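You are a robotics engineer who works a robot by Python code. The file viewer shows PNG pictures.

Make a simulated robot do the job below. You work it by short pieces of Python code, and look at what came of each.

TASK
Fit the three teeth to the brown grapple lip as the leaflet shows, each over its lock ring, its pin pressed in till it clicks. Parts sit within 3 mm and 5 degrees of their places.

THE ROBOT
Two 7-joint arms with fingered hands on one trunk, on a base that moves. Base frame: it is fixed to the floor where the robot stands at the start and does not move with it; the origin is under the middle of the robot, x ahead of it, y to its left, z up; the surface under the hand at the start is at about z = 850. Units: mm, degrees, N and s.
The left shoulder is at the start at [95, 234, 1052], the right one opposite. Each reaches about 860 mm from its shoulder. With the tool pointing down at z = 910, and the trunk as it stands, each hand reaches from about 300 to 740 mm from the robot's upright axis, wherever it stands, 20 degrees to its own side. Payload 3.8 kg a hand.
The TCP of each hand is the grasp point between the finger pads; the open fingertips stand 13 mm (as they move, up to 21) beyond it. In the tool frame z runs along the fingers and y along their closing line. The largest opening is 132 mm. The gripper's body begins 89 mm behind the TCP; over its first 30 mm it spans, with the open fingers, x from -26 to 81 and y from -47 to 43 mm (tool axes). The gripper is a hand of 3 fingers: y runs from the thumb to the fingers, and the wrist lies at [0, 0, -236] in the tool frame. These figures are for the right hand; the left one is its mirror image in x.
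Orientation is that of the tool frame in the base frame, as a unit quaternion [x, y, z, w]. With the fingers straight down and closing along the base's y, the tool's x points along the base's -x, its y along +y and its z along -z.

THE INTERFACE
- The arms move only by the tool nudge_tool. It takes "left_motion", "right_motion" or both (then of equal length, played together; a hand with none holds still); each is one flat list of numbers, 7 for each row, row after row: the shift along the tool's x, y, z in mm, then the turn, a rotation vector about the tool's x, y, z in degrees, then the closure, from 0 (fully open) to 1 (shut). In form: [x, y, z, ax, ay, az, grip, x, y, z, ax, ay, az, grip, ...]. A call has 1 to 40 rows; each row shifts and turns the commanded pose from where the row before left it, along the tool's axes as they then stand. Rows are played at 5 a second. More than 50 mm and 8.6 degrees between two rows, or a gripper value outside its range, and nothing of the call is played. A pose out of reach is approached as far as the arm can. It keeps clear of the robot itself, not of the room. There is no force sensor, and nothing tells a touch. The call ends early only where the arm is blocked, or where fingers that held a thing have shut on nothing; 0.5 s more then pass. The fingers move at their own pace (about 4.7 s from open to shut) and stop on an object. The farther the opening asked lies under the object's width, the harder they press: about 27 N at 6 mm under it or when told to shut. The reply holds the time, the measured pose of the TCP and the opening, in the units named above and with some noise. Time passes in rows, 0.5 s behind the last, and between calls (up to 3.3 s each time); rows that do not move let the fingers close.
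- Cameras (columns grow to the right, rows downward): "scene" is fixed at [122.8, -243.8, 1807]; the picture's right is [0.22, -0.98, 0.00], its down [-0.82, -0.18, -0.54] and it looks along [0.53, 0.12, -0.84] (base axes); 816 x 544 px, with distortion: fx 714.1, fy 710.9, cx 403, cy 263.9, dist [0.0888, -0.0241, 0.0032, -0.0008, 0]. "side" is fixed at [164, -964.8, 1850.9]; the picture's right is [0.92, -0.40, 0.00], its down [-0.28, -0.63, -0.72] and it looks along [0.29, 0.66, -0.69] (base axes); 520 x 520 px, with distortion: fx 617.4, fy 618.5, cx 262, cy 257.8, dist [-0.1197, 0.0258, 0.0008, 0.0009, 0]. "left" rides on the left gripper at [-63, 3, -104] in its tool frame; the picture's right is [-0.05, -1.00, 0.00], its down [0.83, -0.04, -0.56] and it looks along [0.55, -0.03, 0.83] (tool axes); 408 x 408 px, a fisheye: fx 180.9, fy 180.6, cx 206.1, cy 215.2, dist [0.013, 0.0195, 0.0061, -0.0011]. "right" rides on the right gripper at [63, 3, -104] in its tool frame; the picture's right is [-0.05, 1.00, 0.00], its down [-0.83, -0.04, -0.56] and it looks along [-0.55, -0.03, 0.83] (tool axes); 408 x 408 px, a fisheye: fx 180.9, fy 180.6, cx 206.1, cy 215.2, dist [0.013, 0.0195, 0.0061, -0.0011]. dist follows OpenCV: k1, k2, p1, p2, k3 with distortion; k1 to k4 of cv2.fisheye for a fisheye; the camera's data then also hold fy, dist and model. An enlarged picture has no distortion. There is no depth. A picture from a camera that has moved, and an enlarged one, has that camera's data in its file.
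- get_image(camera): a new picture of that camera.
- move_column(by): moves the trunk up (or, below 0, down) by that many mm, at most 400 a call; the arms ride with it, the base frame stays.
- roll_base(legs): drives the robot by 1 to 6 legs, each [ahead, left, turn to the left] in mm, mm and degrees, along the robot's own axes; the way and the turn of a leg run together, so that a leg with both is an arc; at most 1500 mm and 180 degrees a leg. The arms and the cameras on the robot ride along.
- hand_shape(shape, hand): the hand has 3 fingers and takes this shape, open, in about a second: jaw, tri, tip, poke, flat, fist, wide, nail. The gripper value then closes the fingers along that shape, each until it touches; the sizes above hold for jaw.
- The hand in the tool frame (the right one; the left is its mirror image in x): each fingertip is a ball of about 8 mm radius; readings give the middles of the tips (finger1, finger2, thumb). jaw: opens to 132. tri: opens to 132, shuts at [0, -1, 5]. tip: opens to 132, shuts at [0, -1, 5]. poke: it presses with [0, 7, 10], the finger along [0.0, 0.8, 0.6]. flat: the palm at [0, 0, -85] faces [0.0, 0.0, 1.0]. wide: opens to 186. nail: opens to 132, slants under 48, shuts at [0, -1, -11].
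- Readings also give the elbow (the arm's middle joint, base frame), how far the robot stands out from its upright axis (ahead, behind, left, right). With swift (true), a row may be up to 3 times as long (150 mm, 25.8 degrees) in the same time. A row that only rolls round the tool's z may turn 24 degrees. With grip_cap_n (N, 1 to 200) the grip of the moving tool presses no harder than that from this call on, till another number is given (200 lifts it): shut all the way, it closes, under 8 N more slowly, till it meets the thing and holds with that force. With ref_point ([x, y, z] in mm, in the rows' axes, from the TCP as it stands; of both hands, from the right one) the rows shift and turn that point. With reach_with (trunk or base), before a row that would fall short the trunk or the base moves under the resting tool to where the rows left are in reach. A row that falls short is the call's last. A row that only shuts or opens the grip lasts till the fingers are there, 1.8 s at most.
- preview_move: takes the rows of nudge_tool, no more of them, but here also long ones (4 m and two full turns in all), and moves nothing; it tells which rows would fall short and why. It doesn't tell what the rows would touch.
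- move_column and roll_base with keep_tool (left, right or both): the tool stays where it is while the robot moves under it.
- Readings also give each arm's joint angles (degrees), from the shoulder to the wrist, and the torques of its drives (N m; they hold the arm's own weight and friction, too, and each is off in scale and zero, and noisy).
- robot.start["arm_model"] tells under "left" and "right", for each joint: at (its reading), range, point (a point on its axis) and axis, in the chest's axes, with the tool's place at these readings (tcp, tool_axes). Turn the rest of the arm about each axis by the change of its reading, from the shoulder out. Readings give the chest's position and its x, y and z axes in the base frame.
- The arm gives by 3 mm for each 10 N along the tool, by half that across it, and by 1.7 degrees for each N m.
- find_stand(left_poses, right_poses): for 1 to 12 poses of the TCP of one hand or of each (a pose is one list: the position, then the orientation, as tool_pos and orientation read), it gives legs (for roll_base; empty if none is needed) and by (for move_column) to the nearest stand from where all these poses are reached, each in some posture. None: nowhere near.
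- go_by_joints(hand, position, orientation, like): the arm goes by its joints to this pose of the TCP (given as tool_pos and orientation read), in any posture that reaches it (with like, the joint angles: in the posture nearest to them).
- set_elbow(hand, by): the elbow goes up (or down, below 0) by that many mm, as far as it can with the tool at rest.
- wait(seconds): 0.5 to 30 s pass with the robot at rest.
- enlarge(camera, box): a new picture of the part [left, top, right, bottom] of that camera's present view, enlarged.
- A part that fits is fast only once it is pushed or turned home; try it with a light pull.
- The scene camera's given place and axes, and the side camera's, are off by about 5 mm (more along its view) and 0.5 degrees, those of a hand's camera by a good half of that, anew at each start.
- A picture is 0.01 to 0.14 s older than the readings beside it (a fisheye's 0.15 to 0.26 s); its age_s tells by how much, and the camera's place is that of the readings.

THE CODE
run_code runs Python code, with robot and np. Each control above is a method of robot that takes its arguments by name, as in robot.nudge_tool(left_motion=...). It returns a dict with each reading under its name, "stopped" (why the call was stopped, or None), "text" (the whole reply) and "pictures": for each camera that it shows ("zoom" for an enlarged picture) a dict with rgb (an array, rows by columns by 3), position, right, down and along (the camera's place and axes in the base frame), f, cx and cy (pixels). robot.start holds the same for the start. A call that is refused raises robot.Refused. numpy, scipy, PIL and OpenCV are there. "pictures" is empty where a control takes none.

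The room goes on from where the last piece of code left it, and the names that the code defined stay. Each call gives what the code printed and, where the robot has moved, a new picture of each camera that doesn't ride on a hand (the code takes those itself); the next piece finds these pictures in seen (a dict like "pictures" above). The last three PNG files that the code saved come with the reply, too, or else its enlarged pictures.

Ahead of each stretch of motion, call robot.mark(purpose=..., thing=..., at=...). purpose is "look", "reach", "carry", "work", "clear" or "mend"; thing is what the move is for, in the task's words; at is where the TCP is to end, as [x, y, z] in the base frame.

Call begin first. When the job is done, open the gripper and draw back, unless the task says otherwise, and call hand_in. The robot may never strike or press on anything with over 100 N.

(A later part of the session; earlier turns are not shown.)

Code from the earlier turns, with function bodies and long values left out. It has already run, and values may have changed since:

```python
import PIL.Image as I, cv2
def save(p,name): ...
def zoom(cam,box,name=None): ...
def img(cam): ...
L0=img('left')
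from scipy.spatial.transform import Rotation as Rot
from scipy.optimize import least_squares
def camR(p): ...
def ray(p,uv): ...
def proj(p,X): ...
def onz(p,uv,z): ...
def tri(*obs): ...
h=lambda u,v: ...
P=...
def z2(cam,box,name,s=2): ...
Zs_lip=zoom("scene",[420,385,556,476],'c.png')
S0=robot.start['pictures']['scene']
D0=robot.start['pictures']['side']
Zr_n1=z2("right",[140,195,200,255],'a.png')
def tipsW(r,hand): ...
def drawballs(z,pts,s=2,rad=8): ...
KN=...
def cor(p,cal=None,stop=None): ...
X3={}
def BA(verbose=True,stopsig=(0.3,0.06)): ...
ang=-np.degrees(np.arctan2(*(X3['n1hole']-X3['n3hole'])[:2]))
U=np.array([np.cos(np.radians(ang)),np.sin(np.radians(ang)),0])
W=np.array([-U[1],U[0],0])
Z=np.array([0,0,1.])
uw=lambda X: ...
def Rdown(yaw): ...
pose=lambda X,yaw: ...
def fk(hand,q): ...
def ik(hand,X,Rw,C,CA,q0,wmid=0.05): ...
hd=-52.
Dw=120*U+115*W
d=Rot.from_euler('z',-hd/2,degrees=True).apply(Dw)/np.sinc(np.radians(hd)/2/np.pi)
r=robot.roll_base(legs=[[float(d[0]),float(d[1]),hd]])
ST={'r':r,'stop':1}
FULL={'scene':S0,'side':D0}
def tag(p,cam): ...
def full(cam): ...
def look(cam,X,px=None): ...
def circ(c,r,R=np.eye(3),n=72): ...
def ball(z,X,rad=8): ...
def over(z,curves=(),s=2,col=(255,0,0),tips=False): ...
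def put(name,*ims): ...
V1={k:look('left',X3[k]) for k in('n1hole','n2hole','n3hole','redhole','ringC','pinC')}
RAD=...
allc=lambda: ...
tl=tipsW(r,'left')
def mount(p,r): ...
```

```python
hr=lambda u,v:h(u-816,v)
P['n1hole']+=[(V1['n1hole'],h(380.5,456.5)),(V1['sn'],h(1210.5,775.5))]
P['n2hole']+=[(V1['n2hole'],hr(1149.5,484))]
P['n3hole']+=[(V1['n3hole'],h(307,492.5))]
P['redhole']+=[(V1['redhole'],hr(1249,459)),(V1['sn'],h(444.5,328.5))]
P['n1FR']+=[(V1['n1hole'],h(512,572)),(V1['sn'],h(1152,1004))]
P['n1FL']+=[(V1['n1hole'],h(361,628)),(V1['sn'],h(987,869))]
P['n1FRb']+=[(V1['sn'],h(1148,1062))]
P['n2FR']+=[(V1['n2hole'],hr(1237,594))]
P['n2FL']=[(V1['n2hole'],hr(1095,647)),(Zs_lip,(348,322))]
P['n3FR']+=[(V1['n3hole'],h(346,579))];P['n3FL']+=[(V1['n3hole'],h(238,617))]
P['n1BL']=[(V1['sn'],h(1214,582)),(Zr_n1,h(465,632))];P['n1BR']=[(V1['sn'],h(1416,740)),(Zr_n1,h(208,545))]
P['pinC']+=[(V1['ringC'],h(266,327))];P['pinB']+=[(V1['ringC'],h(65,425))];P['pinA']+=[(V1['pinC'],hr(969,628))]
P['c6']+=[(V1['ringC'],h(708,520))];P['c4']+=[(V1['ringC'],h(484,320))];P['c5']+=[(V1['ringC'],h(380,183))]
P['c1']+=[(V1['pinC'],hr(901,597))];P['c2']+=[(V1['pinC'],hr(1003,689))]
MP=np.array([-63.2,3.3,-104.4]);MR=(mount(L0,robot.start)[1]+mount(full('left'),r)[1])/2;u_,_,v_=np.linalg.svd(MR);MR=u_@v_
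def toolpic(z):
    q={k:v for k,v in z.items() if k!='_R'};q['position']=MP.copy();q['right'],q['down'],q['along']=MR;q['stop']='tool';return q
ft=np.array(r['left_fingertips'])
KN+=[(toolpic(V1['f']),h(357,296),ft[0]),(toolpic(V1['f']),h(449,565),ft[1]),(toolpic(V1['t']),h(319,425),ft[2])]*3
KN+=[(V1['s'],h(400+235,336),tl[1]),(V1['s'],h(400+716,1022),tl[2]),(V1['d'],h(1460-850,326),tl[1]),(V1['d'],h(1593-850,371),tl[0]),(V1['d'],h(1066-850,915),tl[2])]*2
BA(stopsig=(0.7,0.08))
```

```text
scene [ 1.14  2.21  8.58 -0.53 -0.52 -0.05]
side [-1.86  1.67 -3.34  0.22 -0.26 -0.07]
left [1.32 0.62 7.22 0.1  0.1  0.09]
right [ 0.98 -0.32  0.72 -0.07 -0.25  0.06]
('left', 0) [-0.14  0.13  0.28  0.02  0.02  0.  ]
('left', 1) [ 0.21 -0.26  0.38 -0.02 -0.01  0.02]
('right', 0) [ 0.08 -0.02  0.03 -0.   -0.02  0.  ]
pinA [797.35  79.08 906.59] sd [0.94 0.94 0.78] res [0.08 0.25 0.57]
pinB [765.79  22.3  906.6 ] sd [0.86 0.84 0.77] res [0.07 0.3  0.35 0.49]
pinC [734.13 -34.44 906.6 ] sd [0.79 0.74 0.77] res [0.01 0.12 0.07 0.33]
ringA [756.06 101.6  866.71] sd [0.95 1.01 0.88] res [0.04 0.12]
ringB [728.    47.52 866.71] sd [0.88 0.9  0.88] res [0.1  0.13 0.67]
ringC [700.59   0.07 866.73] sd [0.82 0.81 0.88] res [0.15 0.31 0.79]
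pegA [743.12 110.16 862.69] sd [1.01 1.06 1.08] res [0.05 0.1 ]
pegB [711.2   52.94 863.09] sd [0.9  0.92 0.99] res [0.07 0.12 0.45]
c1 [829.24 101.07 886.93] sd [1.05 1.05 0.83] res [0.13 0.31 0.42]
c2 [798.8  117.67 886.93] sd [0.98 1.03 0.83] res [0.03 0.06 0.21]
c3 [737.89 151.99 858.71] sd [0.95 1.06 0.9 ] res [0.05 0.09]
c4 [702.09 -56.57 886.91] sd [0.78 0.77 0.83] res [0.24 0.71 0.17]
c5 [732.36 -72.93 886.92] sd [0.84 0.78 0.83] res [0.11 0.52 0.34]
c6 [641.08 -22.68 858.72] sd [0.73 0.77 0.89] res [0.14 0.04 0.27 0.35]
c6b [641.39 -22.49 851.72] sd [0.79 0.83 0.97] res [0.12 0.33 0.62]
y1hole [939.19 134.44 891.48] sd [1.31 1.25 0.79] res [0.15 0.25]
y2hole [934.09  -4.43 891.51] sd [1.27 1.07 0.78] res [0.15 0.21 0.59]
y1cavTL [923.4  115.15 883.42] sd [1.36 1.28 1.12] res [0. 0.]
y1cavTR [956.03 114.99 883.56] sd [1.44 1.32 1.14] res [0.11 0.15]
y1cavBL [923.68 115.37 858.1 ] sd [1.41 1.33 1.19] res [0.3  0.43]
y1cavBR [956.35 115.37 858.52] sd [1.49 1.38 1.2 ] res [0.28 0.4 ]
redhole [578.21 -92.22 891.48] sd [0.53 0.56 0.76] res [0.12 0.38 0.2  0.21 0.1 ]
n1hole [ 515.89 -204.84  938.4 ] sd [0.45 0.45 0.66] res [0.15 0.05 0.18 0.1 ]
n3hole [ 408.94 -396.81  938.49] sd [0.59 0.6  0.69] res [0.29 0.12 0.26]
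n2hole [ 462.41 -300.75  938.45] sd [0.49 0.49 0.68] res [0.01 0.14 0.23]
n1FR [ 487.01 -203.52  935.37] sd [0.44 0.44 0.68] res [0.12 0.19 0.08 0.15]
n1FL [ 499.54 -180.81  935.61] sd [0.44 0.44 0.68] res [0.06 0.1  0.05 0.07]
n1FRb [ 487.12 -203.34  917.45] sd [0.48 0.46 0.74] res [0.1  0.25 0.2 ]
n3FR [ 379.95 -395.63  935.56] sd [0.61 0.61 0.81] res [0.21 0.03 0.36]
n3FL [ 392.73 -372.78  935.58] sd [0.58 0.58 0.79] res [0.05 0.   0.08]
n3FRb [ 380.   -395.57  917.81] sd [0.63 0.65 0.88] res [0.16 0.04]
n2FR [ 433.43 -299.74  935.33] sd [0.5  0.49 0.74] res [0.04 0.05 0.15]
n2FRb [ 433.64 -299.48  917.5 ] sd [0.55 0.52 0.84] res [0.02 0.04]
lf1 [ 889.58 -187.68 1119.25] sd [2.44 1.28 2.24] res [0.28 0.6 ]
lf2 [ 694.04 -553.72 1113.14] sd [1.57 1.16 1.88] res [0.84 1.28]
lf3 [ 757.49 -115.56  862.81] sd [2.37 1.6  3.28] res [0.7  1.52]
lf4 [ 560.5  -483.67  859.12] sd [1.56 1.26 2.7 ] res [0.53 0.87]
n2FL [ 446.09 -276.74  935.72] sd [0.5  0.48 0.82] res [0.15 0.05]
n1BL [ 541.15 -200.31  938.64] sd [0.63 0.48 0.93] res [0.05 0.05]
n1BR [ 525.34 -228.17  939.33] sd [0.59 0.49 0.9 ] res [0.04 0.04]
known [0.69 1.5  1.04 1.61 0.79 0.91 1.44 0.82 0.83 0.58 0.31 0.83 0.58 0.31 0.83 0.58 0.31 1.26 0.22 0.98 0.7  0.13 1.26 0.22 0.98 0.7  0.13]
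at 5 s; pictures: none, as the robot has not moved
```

```python
from scipy.spatial.transform import Slerp
def toolpose(p=None):
    p=p or full('left');R=camR(p).T@MR;return p['position']-R@MP,Rot.from_matrix(R)
CMD={'left':list(toolpose())+[0.],'right':[np.array(r['right_tool_pos']),Rot.from_quat(r['right_orientation']),0.]}
def curve(pts,blend):
    pts=[np.array(p,float) for p in pts];out=[pts[0]]
    for i in range(1,len(pts)-1):
        a,b,c=pts[i-1:i+2];la,lc=np.linalg.norm(a-b),np.linalg.norm(c-b)
        ra=min(blend,la*(0.6 if i==1 else 0.5));rc=min(blend,lc*(0.6 if i==len(pts)-2 else 0.5))
        p0=b+(a-b)/la*ra;p2=b+(c-b)/lc*rc
        for t in np.linspace(0,1,20): out.append((1-t)**2*p0+2*t*(1-t)*b+t*t*p2)
    out.append(pts[-1]);out=np.array(out)
    s=np.r_[0,np.cumsum(np.linalg.norm(np.diff(out,axis=0),axis=1)+1e-9)];return out,s
def plan(hand,wps,R1=None,grip=None,v=40,acc=10,n=None,blend=60,rs=(0,1),gs=(0,0)):
    p0,R0,g0=CMD[hand];R1=R0 if R1 is None else R1;g1=g0 if grip is None else grip
    C,s=curve([p0]+list(wps),blend);Lg=s[-1];sl=Slerp([0,1],Rot.concatenate([R0,R1]));A=np.degrees((R0.inv()*R1).magnitude())
    N=n or 1
    while True:
        i=np.arange(N);w=np.minimum(v,acc*np.minimum(i+0.7,N-i-0.3));f=np.cumsum(w)/w.sum()
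        fr=np.clip((f-rs[0])/(rs[1]-rs[0]),0,1)
        if w.sum()>=Lg and np.diff(np.r_[0,fr]).max()*A<8: break
        N+=1
    rows=[];p,R=p0,R0
    for k in range(N):
        q=np.array([np.interp(f[k]*Lg,s,C[:,j]) for j in range(3)]);Rq=sl(min(1,fr[k]))
        fg=1 if gs[1]<=gs[0] and (k+1)/N>=gs[0] else (0 if gs[1]<=gs[0] else np.clip(((k+1)/N-gs[0])/(gs[1]-gs[0]),0,1))
        rows.append([*R.inv().apply(q-p),*np.degrees((R.inv()*Rq).as_rotvec()),g0+(g1-g0)*fg]);p,R=q,Rq
    return np.array(rows)
flat=lambda rows:[round(float(x),4) for x in np.ravel(rows)]
def advance(hand,rows):
    p,R,g=CMD[hand]
    for x in rows: p=p+R.apply(x[:3]);R=R*Rot.from_rotvec(np.radians(x[3:6]));g=x[6]
    CMD[hand]=[p,R,g]
def after(r):
    ST['r']=r;ST['stop']+=1;p,R=toolpose()
    print('stop',ST['stop'],'t',r['t'],'stopped',r['stopped'],'gap',r['left_finger_gap'],'tips',r['left_fingertips'])
    print(' cmd uw',uw(CMD['left'][0]),'read-cmd',uw(r['left_tool_pos']-CMD['left'][0]),'cam-cmd',uw(p-CMD['left'][0]),'rot',uw(np.degrees((R*CMD['left'][1].inv()).as_rotvec())))
    print(' q',r['left_joint angles'],'tau',r['left_joint torques'],'elbow',uw(np.array(r['left_elbow'])).round(0))
    return r
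def play(left=None,right=None,**kw):
    a={}
    if left is not None: a['left_motion']=flat(left)
    if right is not None: a['right_motion']=flat(right)
    r=robot.nudge_tool(**a,**kw)
    if left is not None: advance('left',left)
    if right is not None: advance('right',right)
    if r['stopped'] or 'short' in r['text']: print(r['text'])
    return after(r)
xy=lambda u,w,z:u*U+w*W+z*Z
G=lambda gap:1-gap/132
mark=lambda purpose,thing,at:robot.mark(purpose=purpose,thing=thing,at=[round(float(v),1) for v in at])
RD=Rdown(ang)
tgt=X3['ringC']+25*Z
rl=plan('left',[tgt+70*Z,tgt],RD,G(31),n=18);rr=plan('right',[xy(240,-390,1060)],None,0,n=len(rl))
print(len(rl),len(rr));print(robot.preview_move(left_motion=flat(rl),right_motion=flat(rr))['text'])
```

```text
18 18
every row is in reach
left fingertips at the last pose, as now bent (base frame): [[746.0, 58.0, 885.0], [725.0, 70.0, 885.0], [663.0, -66.0, 887.0]]
right fingertips at the last pose, as now bent (base frame): [[72.0, -405.0, 1055.0], [86.0, -424.0, 1055.0], [-41.0, -503.0, 1056.0]]
at 5 s; pictures: scene, side
```

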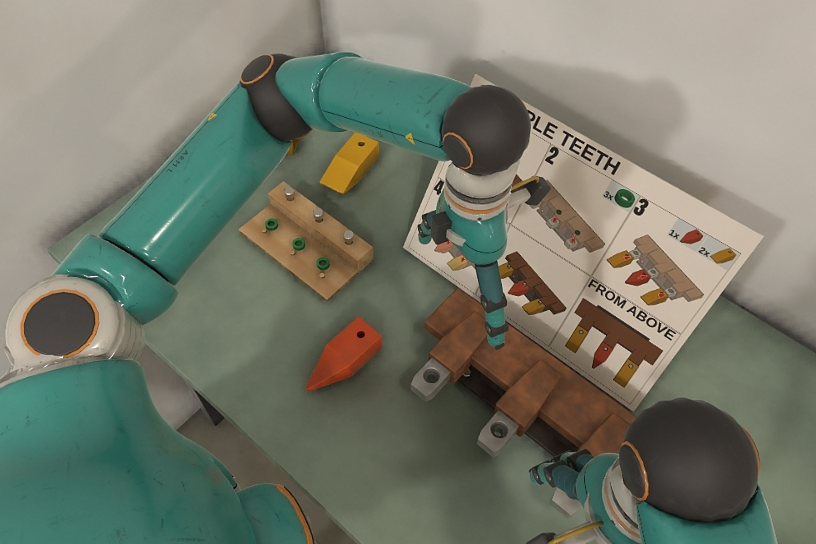

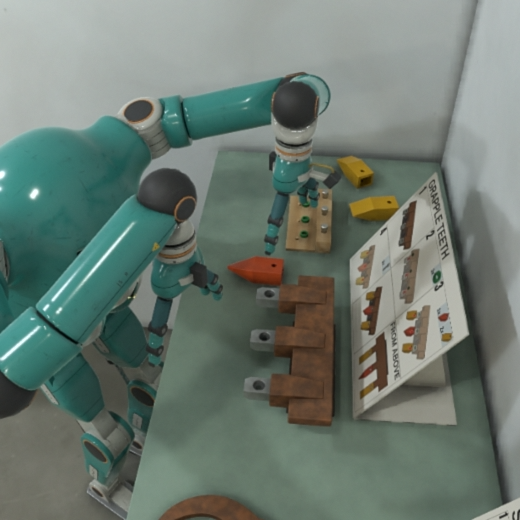

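```python
mark("reach","first lock ring",X3['ringC']-8*Z)
r=robot.hand_shape(shape="nail",hand="left");print(r['left_fingertips'],r['left_finger_gap'])
r=play(rl,rr)
def views(X,curves=None,lpx=90,tips=True):
    v={'l':look('left',X,lpx),'s':look('scene',X),'d':look('side',X)};cs=allc() if curves is None else curves
    put('a.png',over(v['l'],cs,tips=tips),over(full('left')))
    put('b.png',over(v['s'],cs,tips=tips)[:,330:1300],over(v['d'],cs,tips=tips)[:,100:940])
    return v
V2=views(X3['ringC']+15*Z,lpx=110)
```

```text
[[-12.0, 73.8, 4.7], [12.7, 73.9, 4.4], [-0.4, -75.3, 3.6]] 132.0
stop 2 t 9.6 stopped None gap 32.7 tips [[-12.2, 23.0, -10.9], [11.9, 24.2, -11.2], [-0.1, -25.0, -12.0]]
 cmd uw [612.04 340.92 891.73] read-cmd [ 1.37 -2.63 -2.53] cam-cmd [ 0.48 -1.89 -1.69] rot [-0.22  0.11 -0.17]
 q [72.1, 107.0, -70.4, 123.8, -84.1, 68.2, -30.4] tau [6.58, 9.2, 4.68, -0.34, -0.06, -0.1, -0.04] elbow [ 450.  565. 1233.]
at 10 s; pictures: scene, side, a.png, b.png
```

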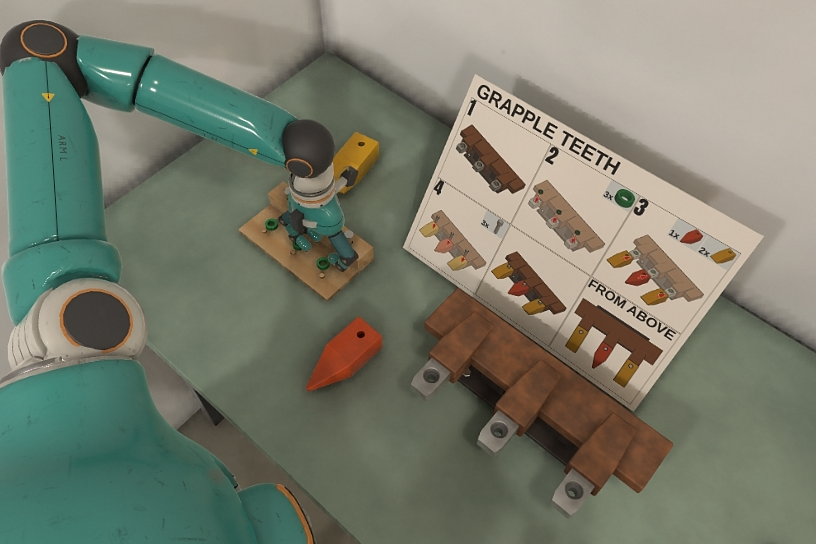

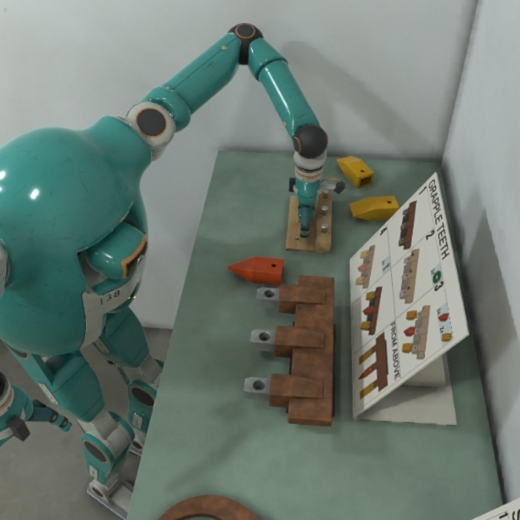

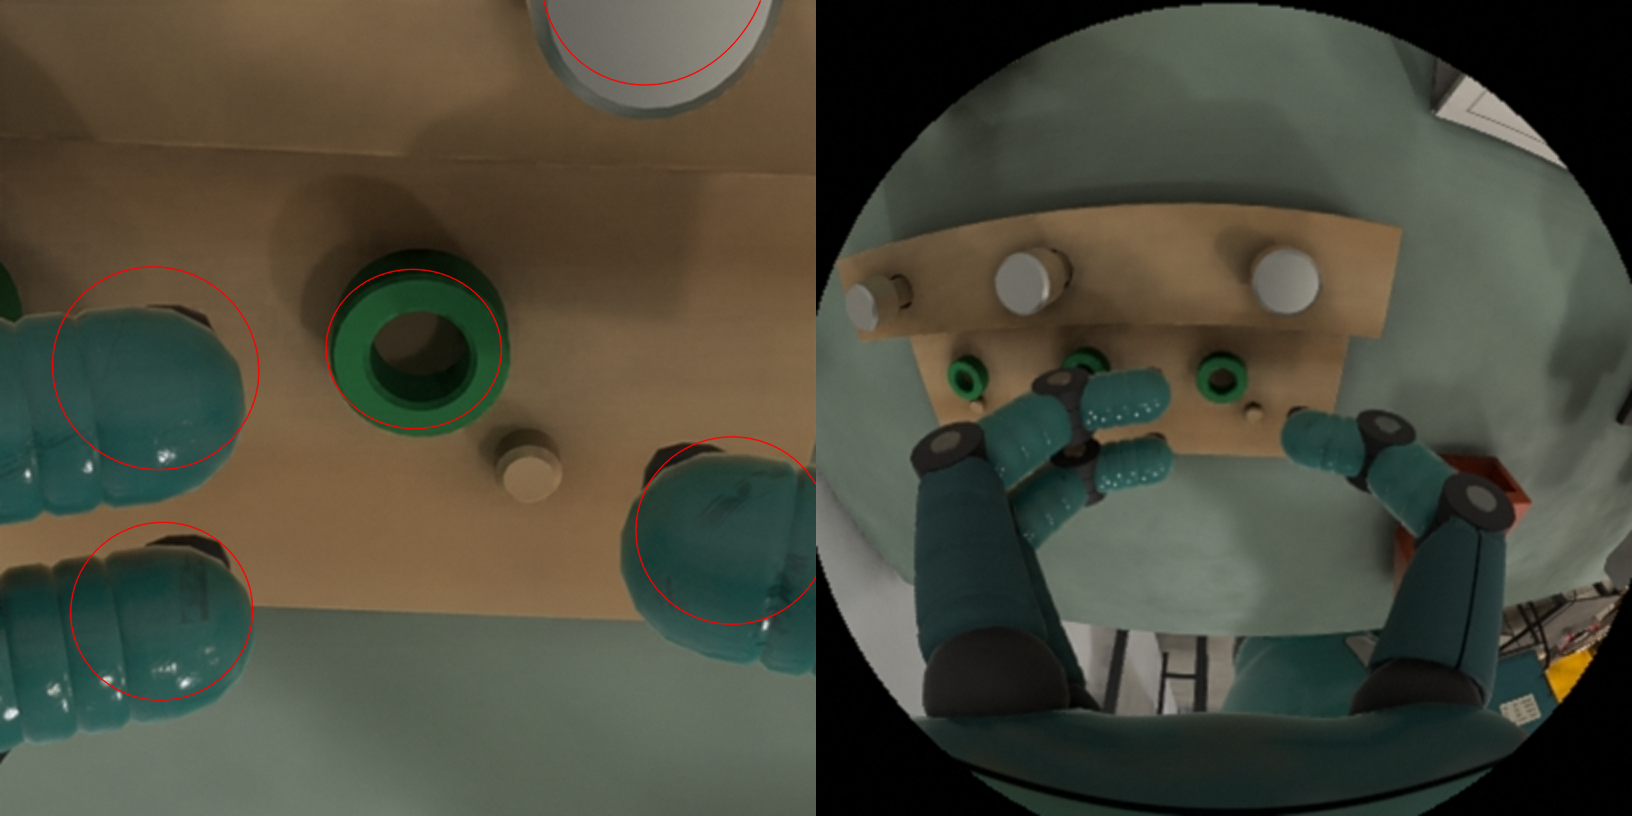

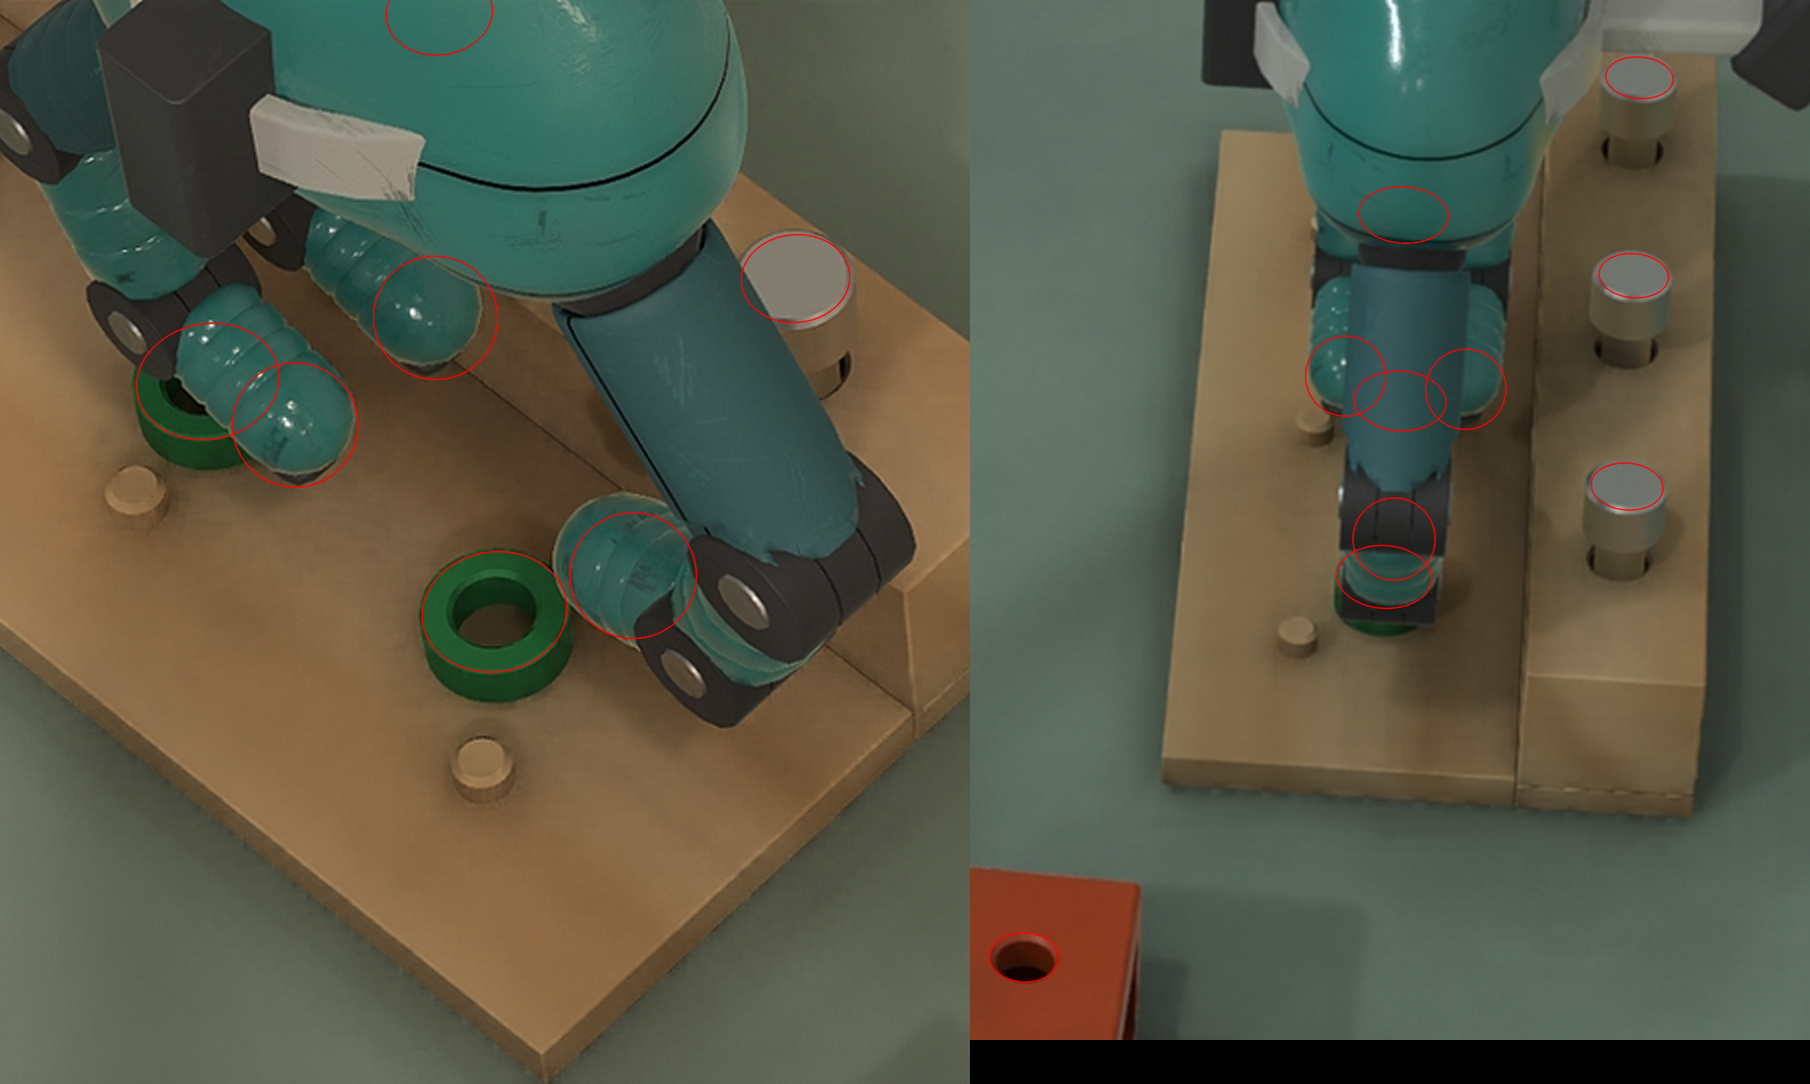

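```python
hs=lambda u,v:h(u+330,v); hd_=lambda u,v:h(u-970+100,v)
P['ringC']+=[(V2['l'],h(420.5,357.5))]
P['s2f1']=[(V2['l'],h(143,407)),(V2['s'],hs(420,304))]
P['s2f2']=[(V2['l'],h(163,633)),(V2['s'],hs(293,412))]
P['s2th']=[(V2['l'],h(727,559)),(V2['s'],hs(624,562))]
V2['pc']=look('left',X3['pinC']-15*W,100);V2['pb']=look('left',X3['pinB']+25*W-10*U,100)
put('a.png',over(V2['pc'],allc()),over(V2['pb'],allc()))
V2['sn']=look('scene',(X3['n2hole']+X3['n3hole'])/2,110)
put('b.png',over(V2['sn'],allc()))
```

```text
at 10 s; pictures: a.png, b.png
```

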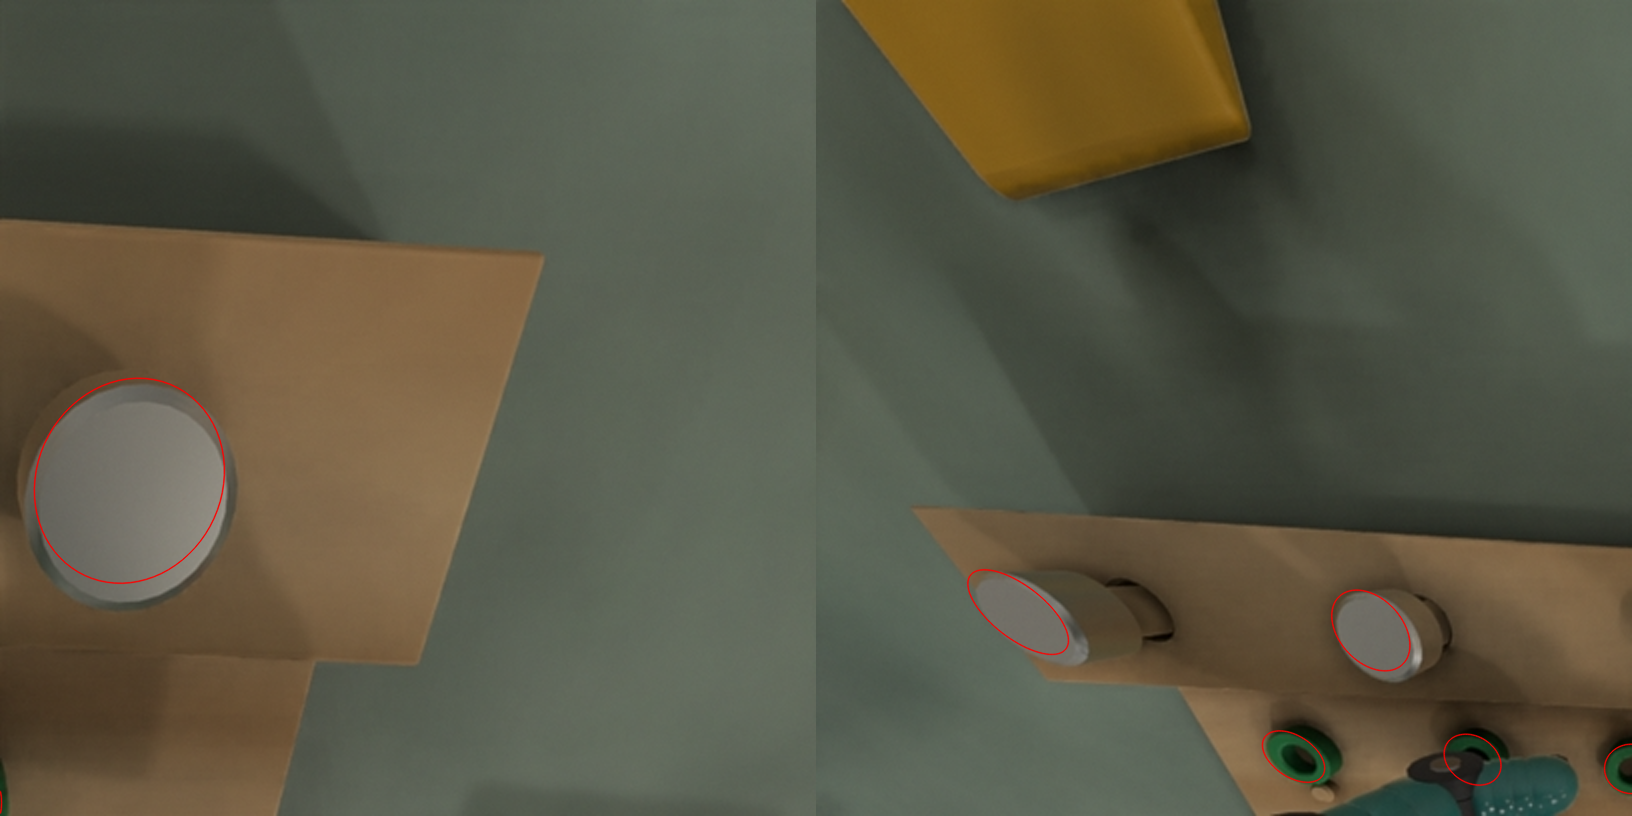

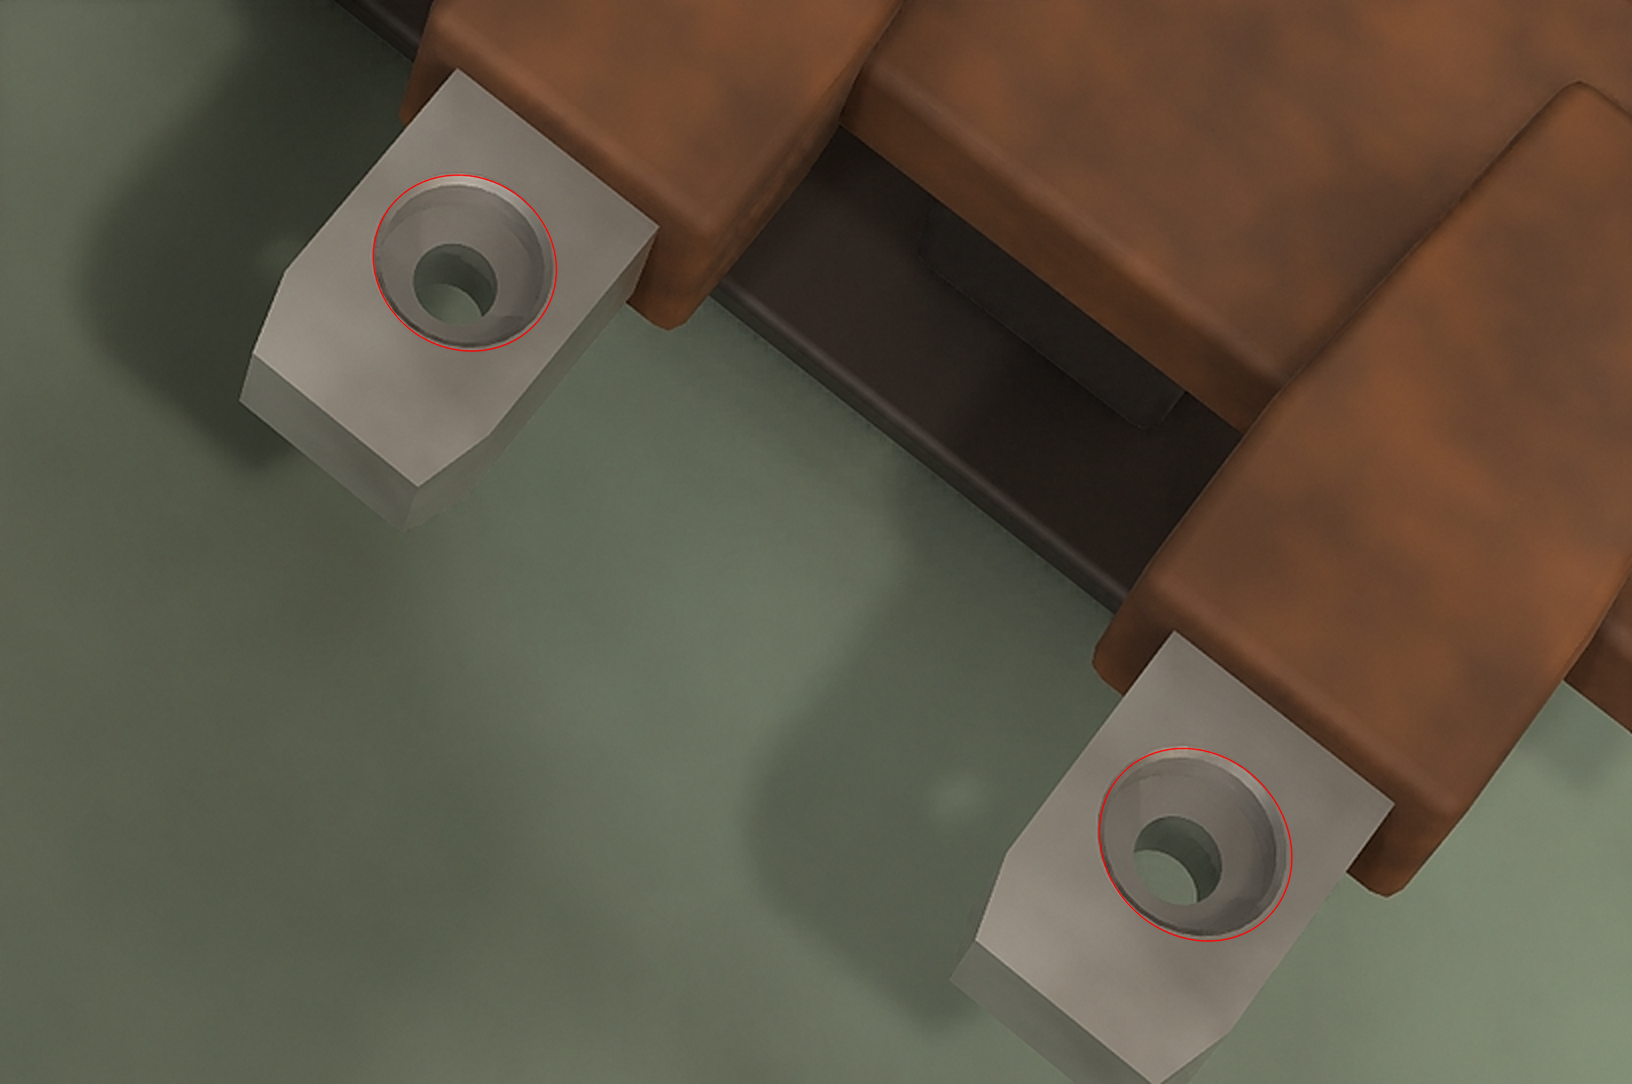

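```python
P['pinC']+=[(V2['pc'],h(131.5,502.5))];P['pinB']+=[(V2['pb'],hr(1376,638))];P['pinA']+=[(V2['pb'],hr(1023,620))]
P['c4']+=[(V2['pc'],h(418,665))];P['c5']+=[(V2['pc'],h(544,259))];P['c1']+=[(V2['pb'],hr(911,507))]
P['ringA']+=[(V2['pb'],hr(1297,761))]
P['n2hole']+=[(V2['sn'],h(464,262))];P['n3hole']+=[(V2['sn'],h(1194,843))]
P['n3FL']+=[(V2['sn'],h(976,939))];P['n2FL']+=[(V2['sn'],h(253,352))];P['n2FR']+=[(V2['sn'],h(418,487))]
BA(verbose=['ringA','ringB','ringC','pinA','pinB','pinC','c6','s2f1','s2f2','s2th','n1hole','n2hole','n3hole'],stopsig=(0.7,0.08))
def truepose(z=None):
    z=z or full('left');c=cor(z);t=cor(toolpic(z));R=camR(c).T@camR(t);return c['position']-R@t['position'],Rot.from_matrix(R)
p,R=truepose();print('true tool',uw(p),'cmd',uw(CMD['left'][0]))
for k in('s2f1','s2f2','s2th','ringC'):print(k,uw(X3[k]),R.inv().apply(X3[k]-p))
```

```text
scene [ 0.94  1.22  8.69 -0.46 -0.53 -0.04]
side [-0.98  1.51 -2.4   0.23 -0.21 -0.1 ]
left [1.22 0.3  6.97 0.23 0.05 0.08]
right [ 0.85 -0.24  0.64 -0.1  -0.26  0.07]
('left', 0) [-0.06  0.22  0.32  0.02  0.02 -0.01]
('left', 1) [ 0.26 -0.39  0.58 -0.03 -0.01  0.02]
('left', 2) [-0.11 -0.31 -0.58  0.   -0.01  0.01]
('right', 0) [ 0.07 -0.02  0.03 -0.01 -0.02  0.  ]
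pinA [796.77  78.88 906.7 ] sd [0.66 0.72 0.62] res [0.04 0.31 0.53 0.6 ]
pinB [765.26  22.14 906.7 ] sd [0.59 0.64 0.62] res [0.06 0.36 0.33 0.45 0.14]
pinC [733.63 -34.52 906.7 ] sd [0.52 0.56 0.6 ] res [0.07 0.15 0.09 0.29 0.03]
ringA [755.37 101.32 866.94] sd [0.66 0.74 0.66] res [0.04 0.12 0.36]
ringB [727.38  47.29 866.93] sd [0.62 0.67 0.66] res [0.11 0.15 0.68]
ringC [700.06  -0.29 866.93] sd [0.54 0.59 0.64] res [0.14 0.49 0.78 0.22]
c6 [640.57 -22.8  858.99] sd [0.56 0.65 0.74] res [0.13 0.06 0.37 0.33]
n1hole [ 515.63 -204.86  938.64] sd [0.39 0.4  0.57] res [0.16 0.05 0.2  0.08]
n3hole [ 408.83 -396.67  938.75] sd [0.53 0.55 0.6 ] res [0.27 0.15 0.27 0.02]
n2hole [ 462.21 -300.73  938.7 ] sd [0.44 0.45 0.59] res [0.03 0.16 0.24 0.02]
s2f1 [721.74  12.65 902.91] sd [0.52 0.59 0.64] res [0.01 0.02]
s2f2 [701.85  23.9  902.95] sd [0.51 0.58 0.63] res [0. 0.]
s2th [688.   -23.88 903.94] sd [0.5  0.54 0.62] res [0.   0.01]
known [0.7  1.53 1.03 1.67 0.7  1.02 1.53 0.84 0.72 0.64 0.34 0.72 0.64 0.34 0.72 0.64 0.34 1.21 0.25 0.91 0.73 0.13 1.21 0.25 0.91 0.73 0.13]
true tool [613.09 339.15 890.35] cmd [612.04 340.92 891.73]
s2f1 [624.41 362.21 902.91] [-11.22  23.04 -12.68]
s2f2 [601.55 362.36 902.95] [ 11.63  23.13 -12.67]
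s2th [612.69 313.88 903.94] [  0.35 -25.33 -13.49]
ringC [611.76 340.36 866.93] [ 1.29  1.29 23.41]
at 10 s; pictures: none, as the robot has not moved
```

```python
def f(x):
    C=xy(601.55,x[0],x[1]);return np.r_[proj(cor(V2['l']),C+x[2]*U)[0]-h(220,538),proj(cor(V2['s']),C-x[2]*U)[0]-hs(300,485)]
s=least_squares(f,[360,892,4]);print(s.x,s.fun)
put('a.png',over(V2['s'],s=4)[500:1500,900:2400])
z=look('left',X3['s2f2']-10*W,68);put('b.png',over(z,s=3))
```

```text
[358.54 893.68   3.89] [-0.51  0.79 -0.07  1.31]
at 10 s; pictures: a.png, b.png
```

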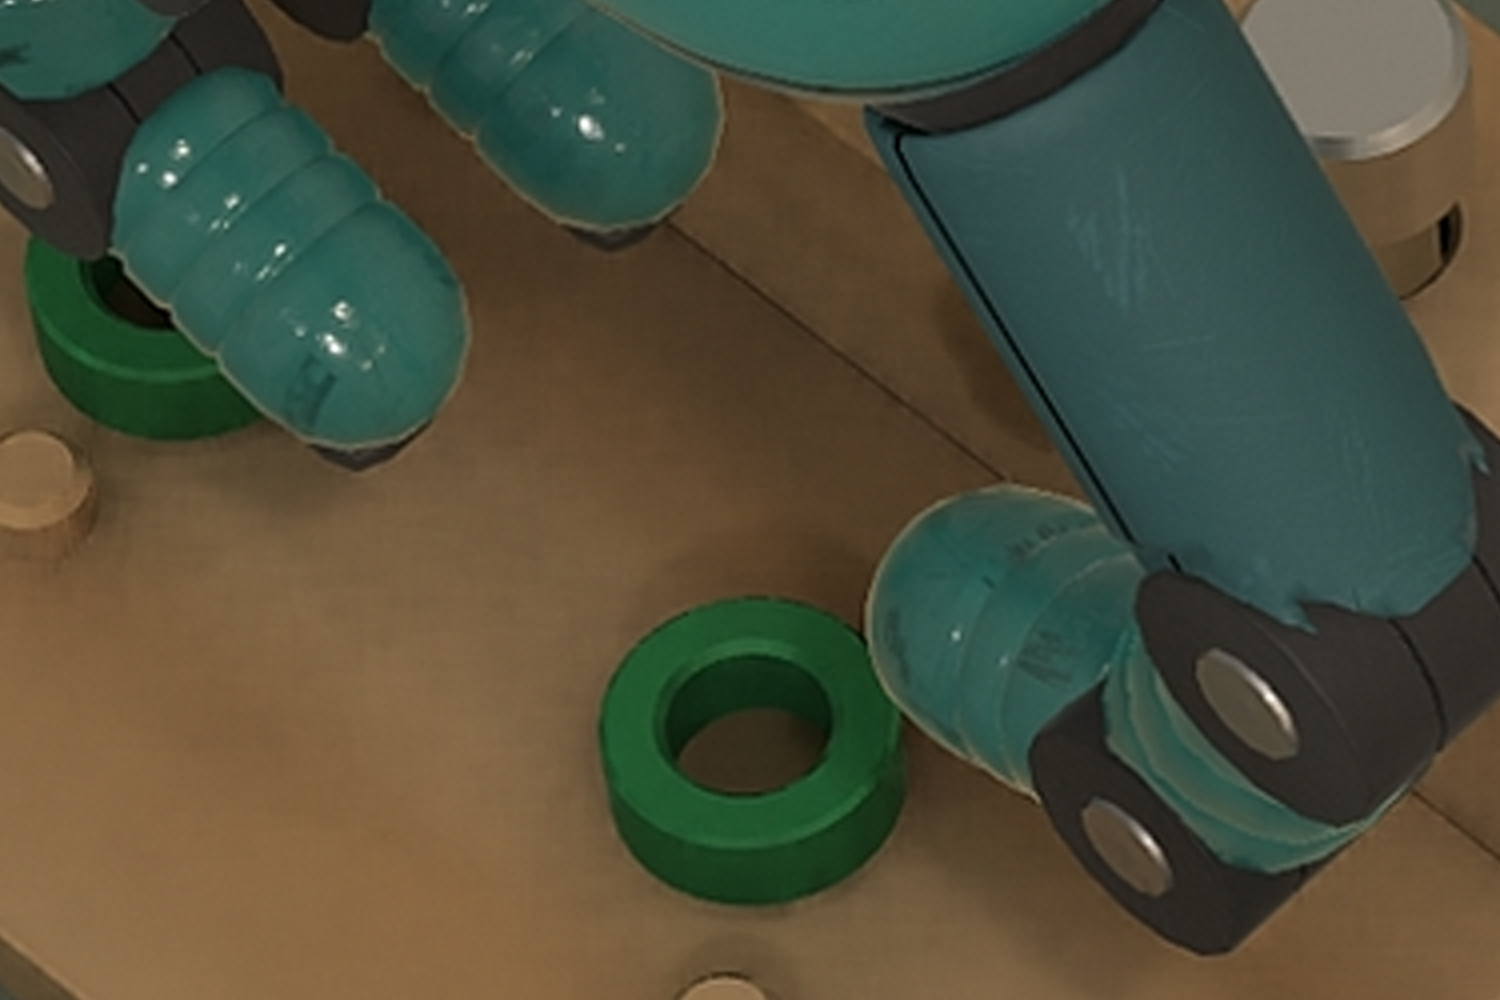

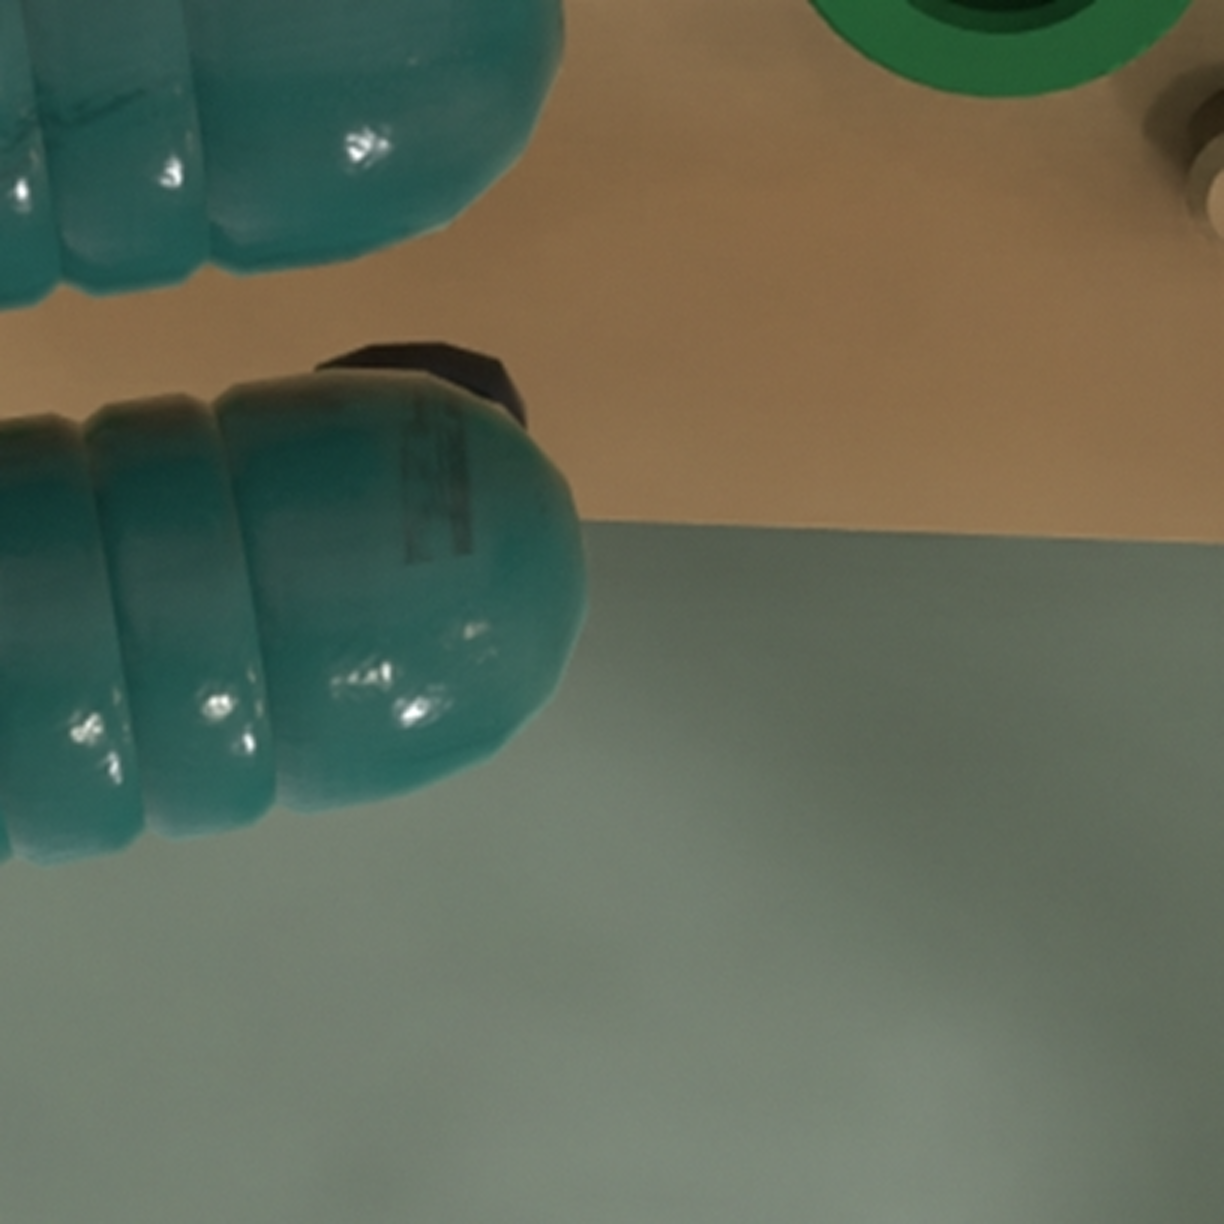

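```python
hold=lambda g,n=1:np.array([[0,0,0,0,0,0,g]]*n,float)
OFF=truepose()[0]-CMD['left'][0];print(uw(OFF))
tgt=CMD['left'][0]+xy(-1.05,-0.3,-34.3);GRASP_C=tgt.copy()
r=play(np.vstack([plan('left',[tgt],v=12,acc=4),hold(1,1)]),grip_cap_n=5)
V3=views(X3['ringC'],lpx=90,tips=False)
```

```text
[ 1.05 -1.77 -1.39]
stop 3 t 12.8 stopped None gap 11.4 tips [[-12.4, 11.7, -11.2], [12.5, 12.0, -11.1], [0.1, -16.9, -11.1]]
 cmd uw [610.99 340.62 857.43] read-cmd [ 0.13 -1.32 -1.73] cam-cmd [-0.3  -1.58 -1.74] rot [-0.11 -0.01 -0.19]
 q [68.6, 104.3, -72.2, 123.3, -88.6, 64.2, -28.5] tau [6.53, 8.88, 4.52, -0.31, -0.04, -0.02, -0.05] elbow [ 459.  563. 1222.]
at 13 s; pictures: scene, side, a.png, b.png
```

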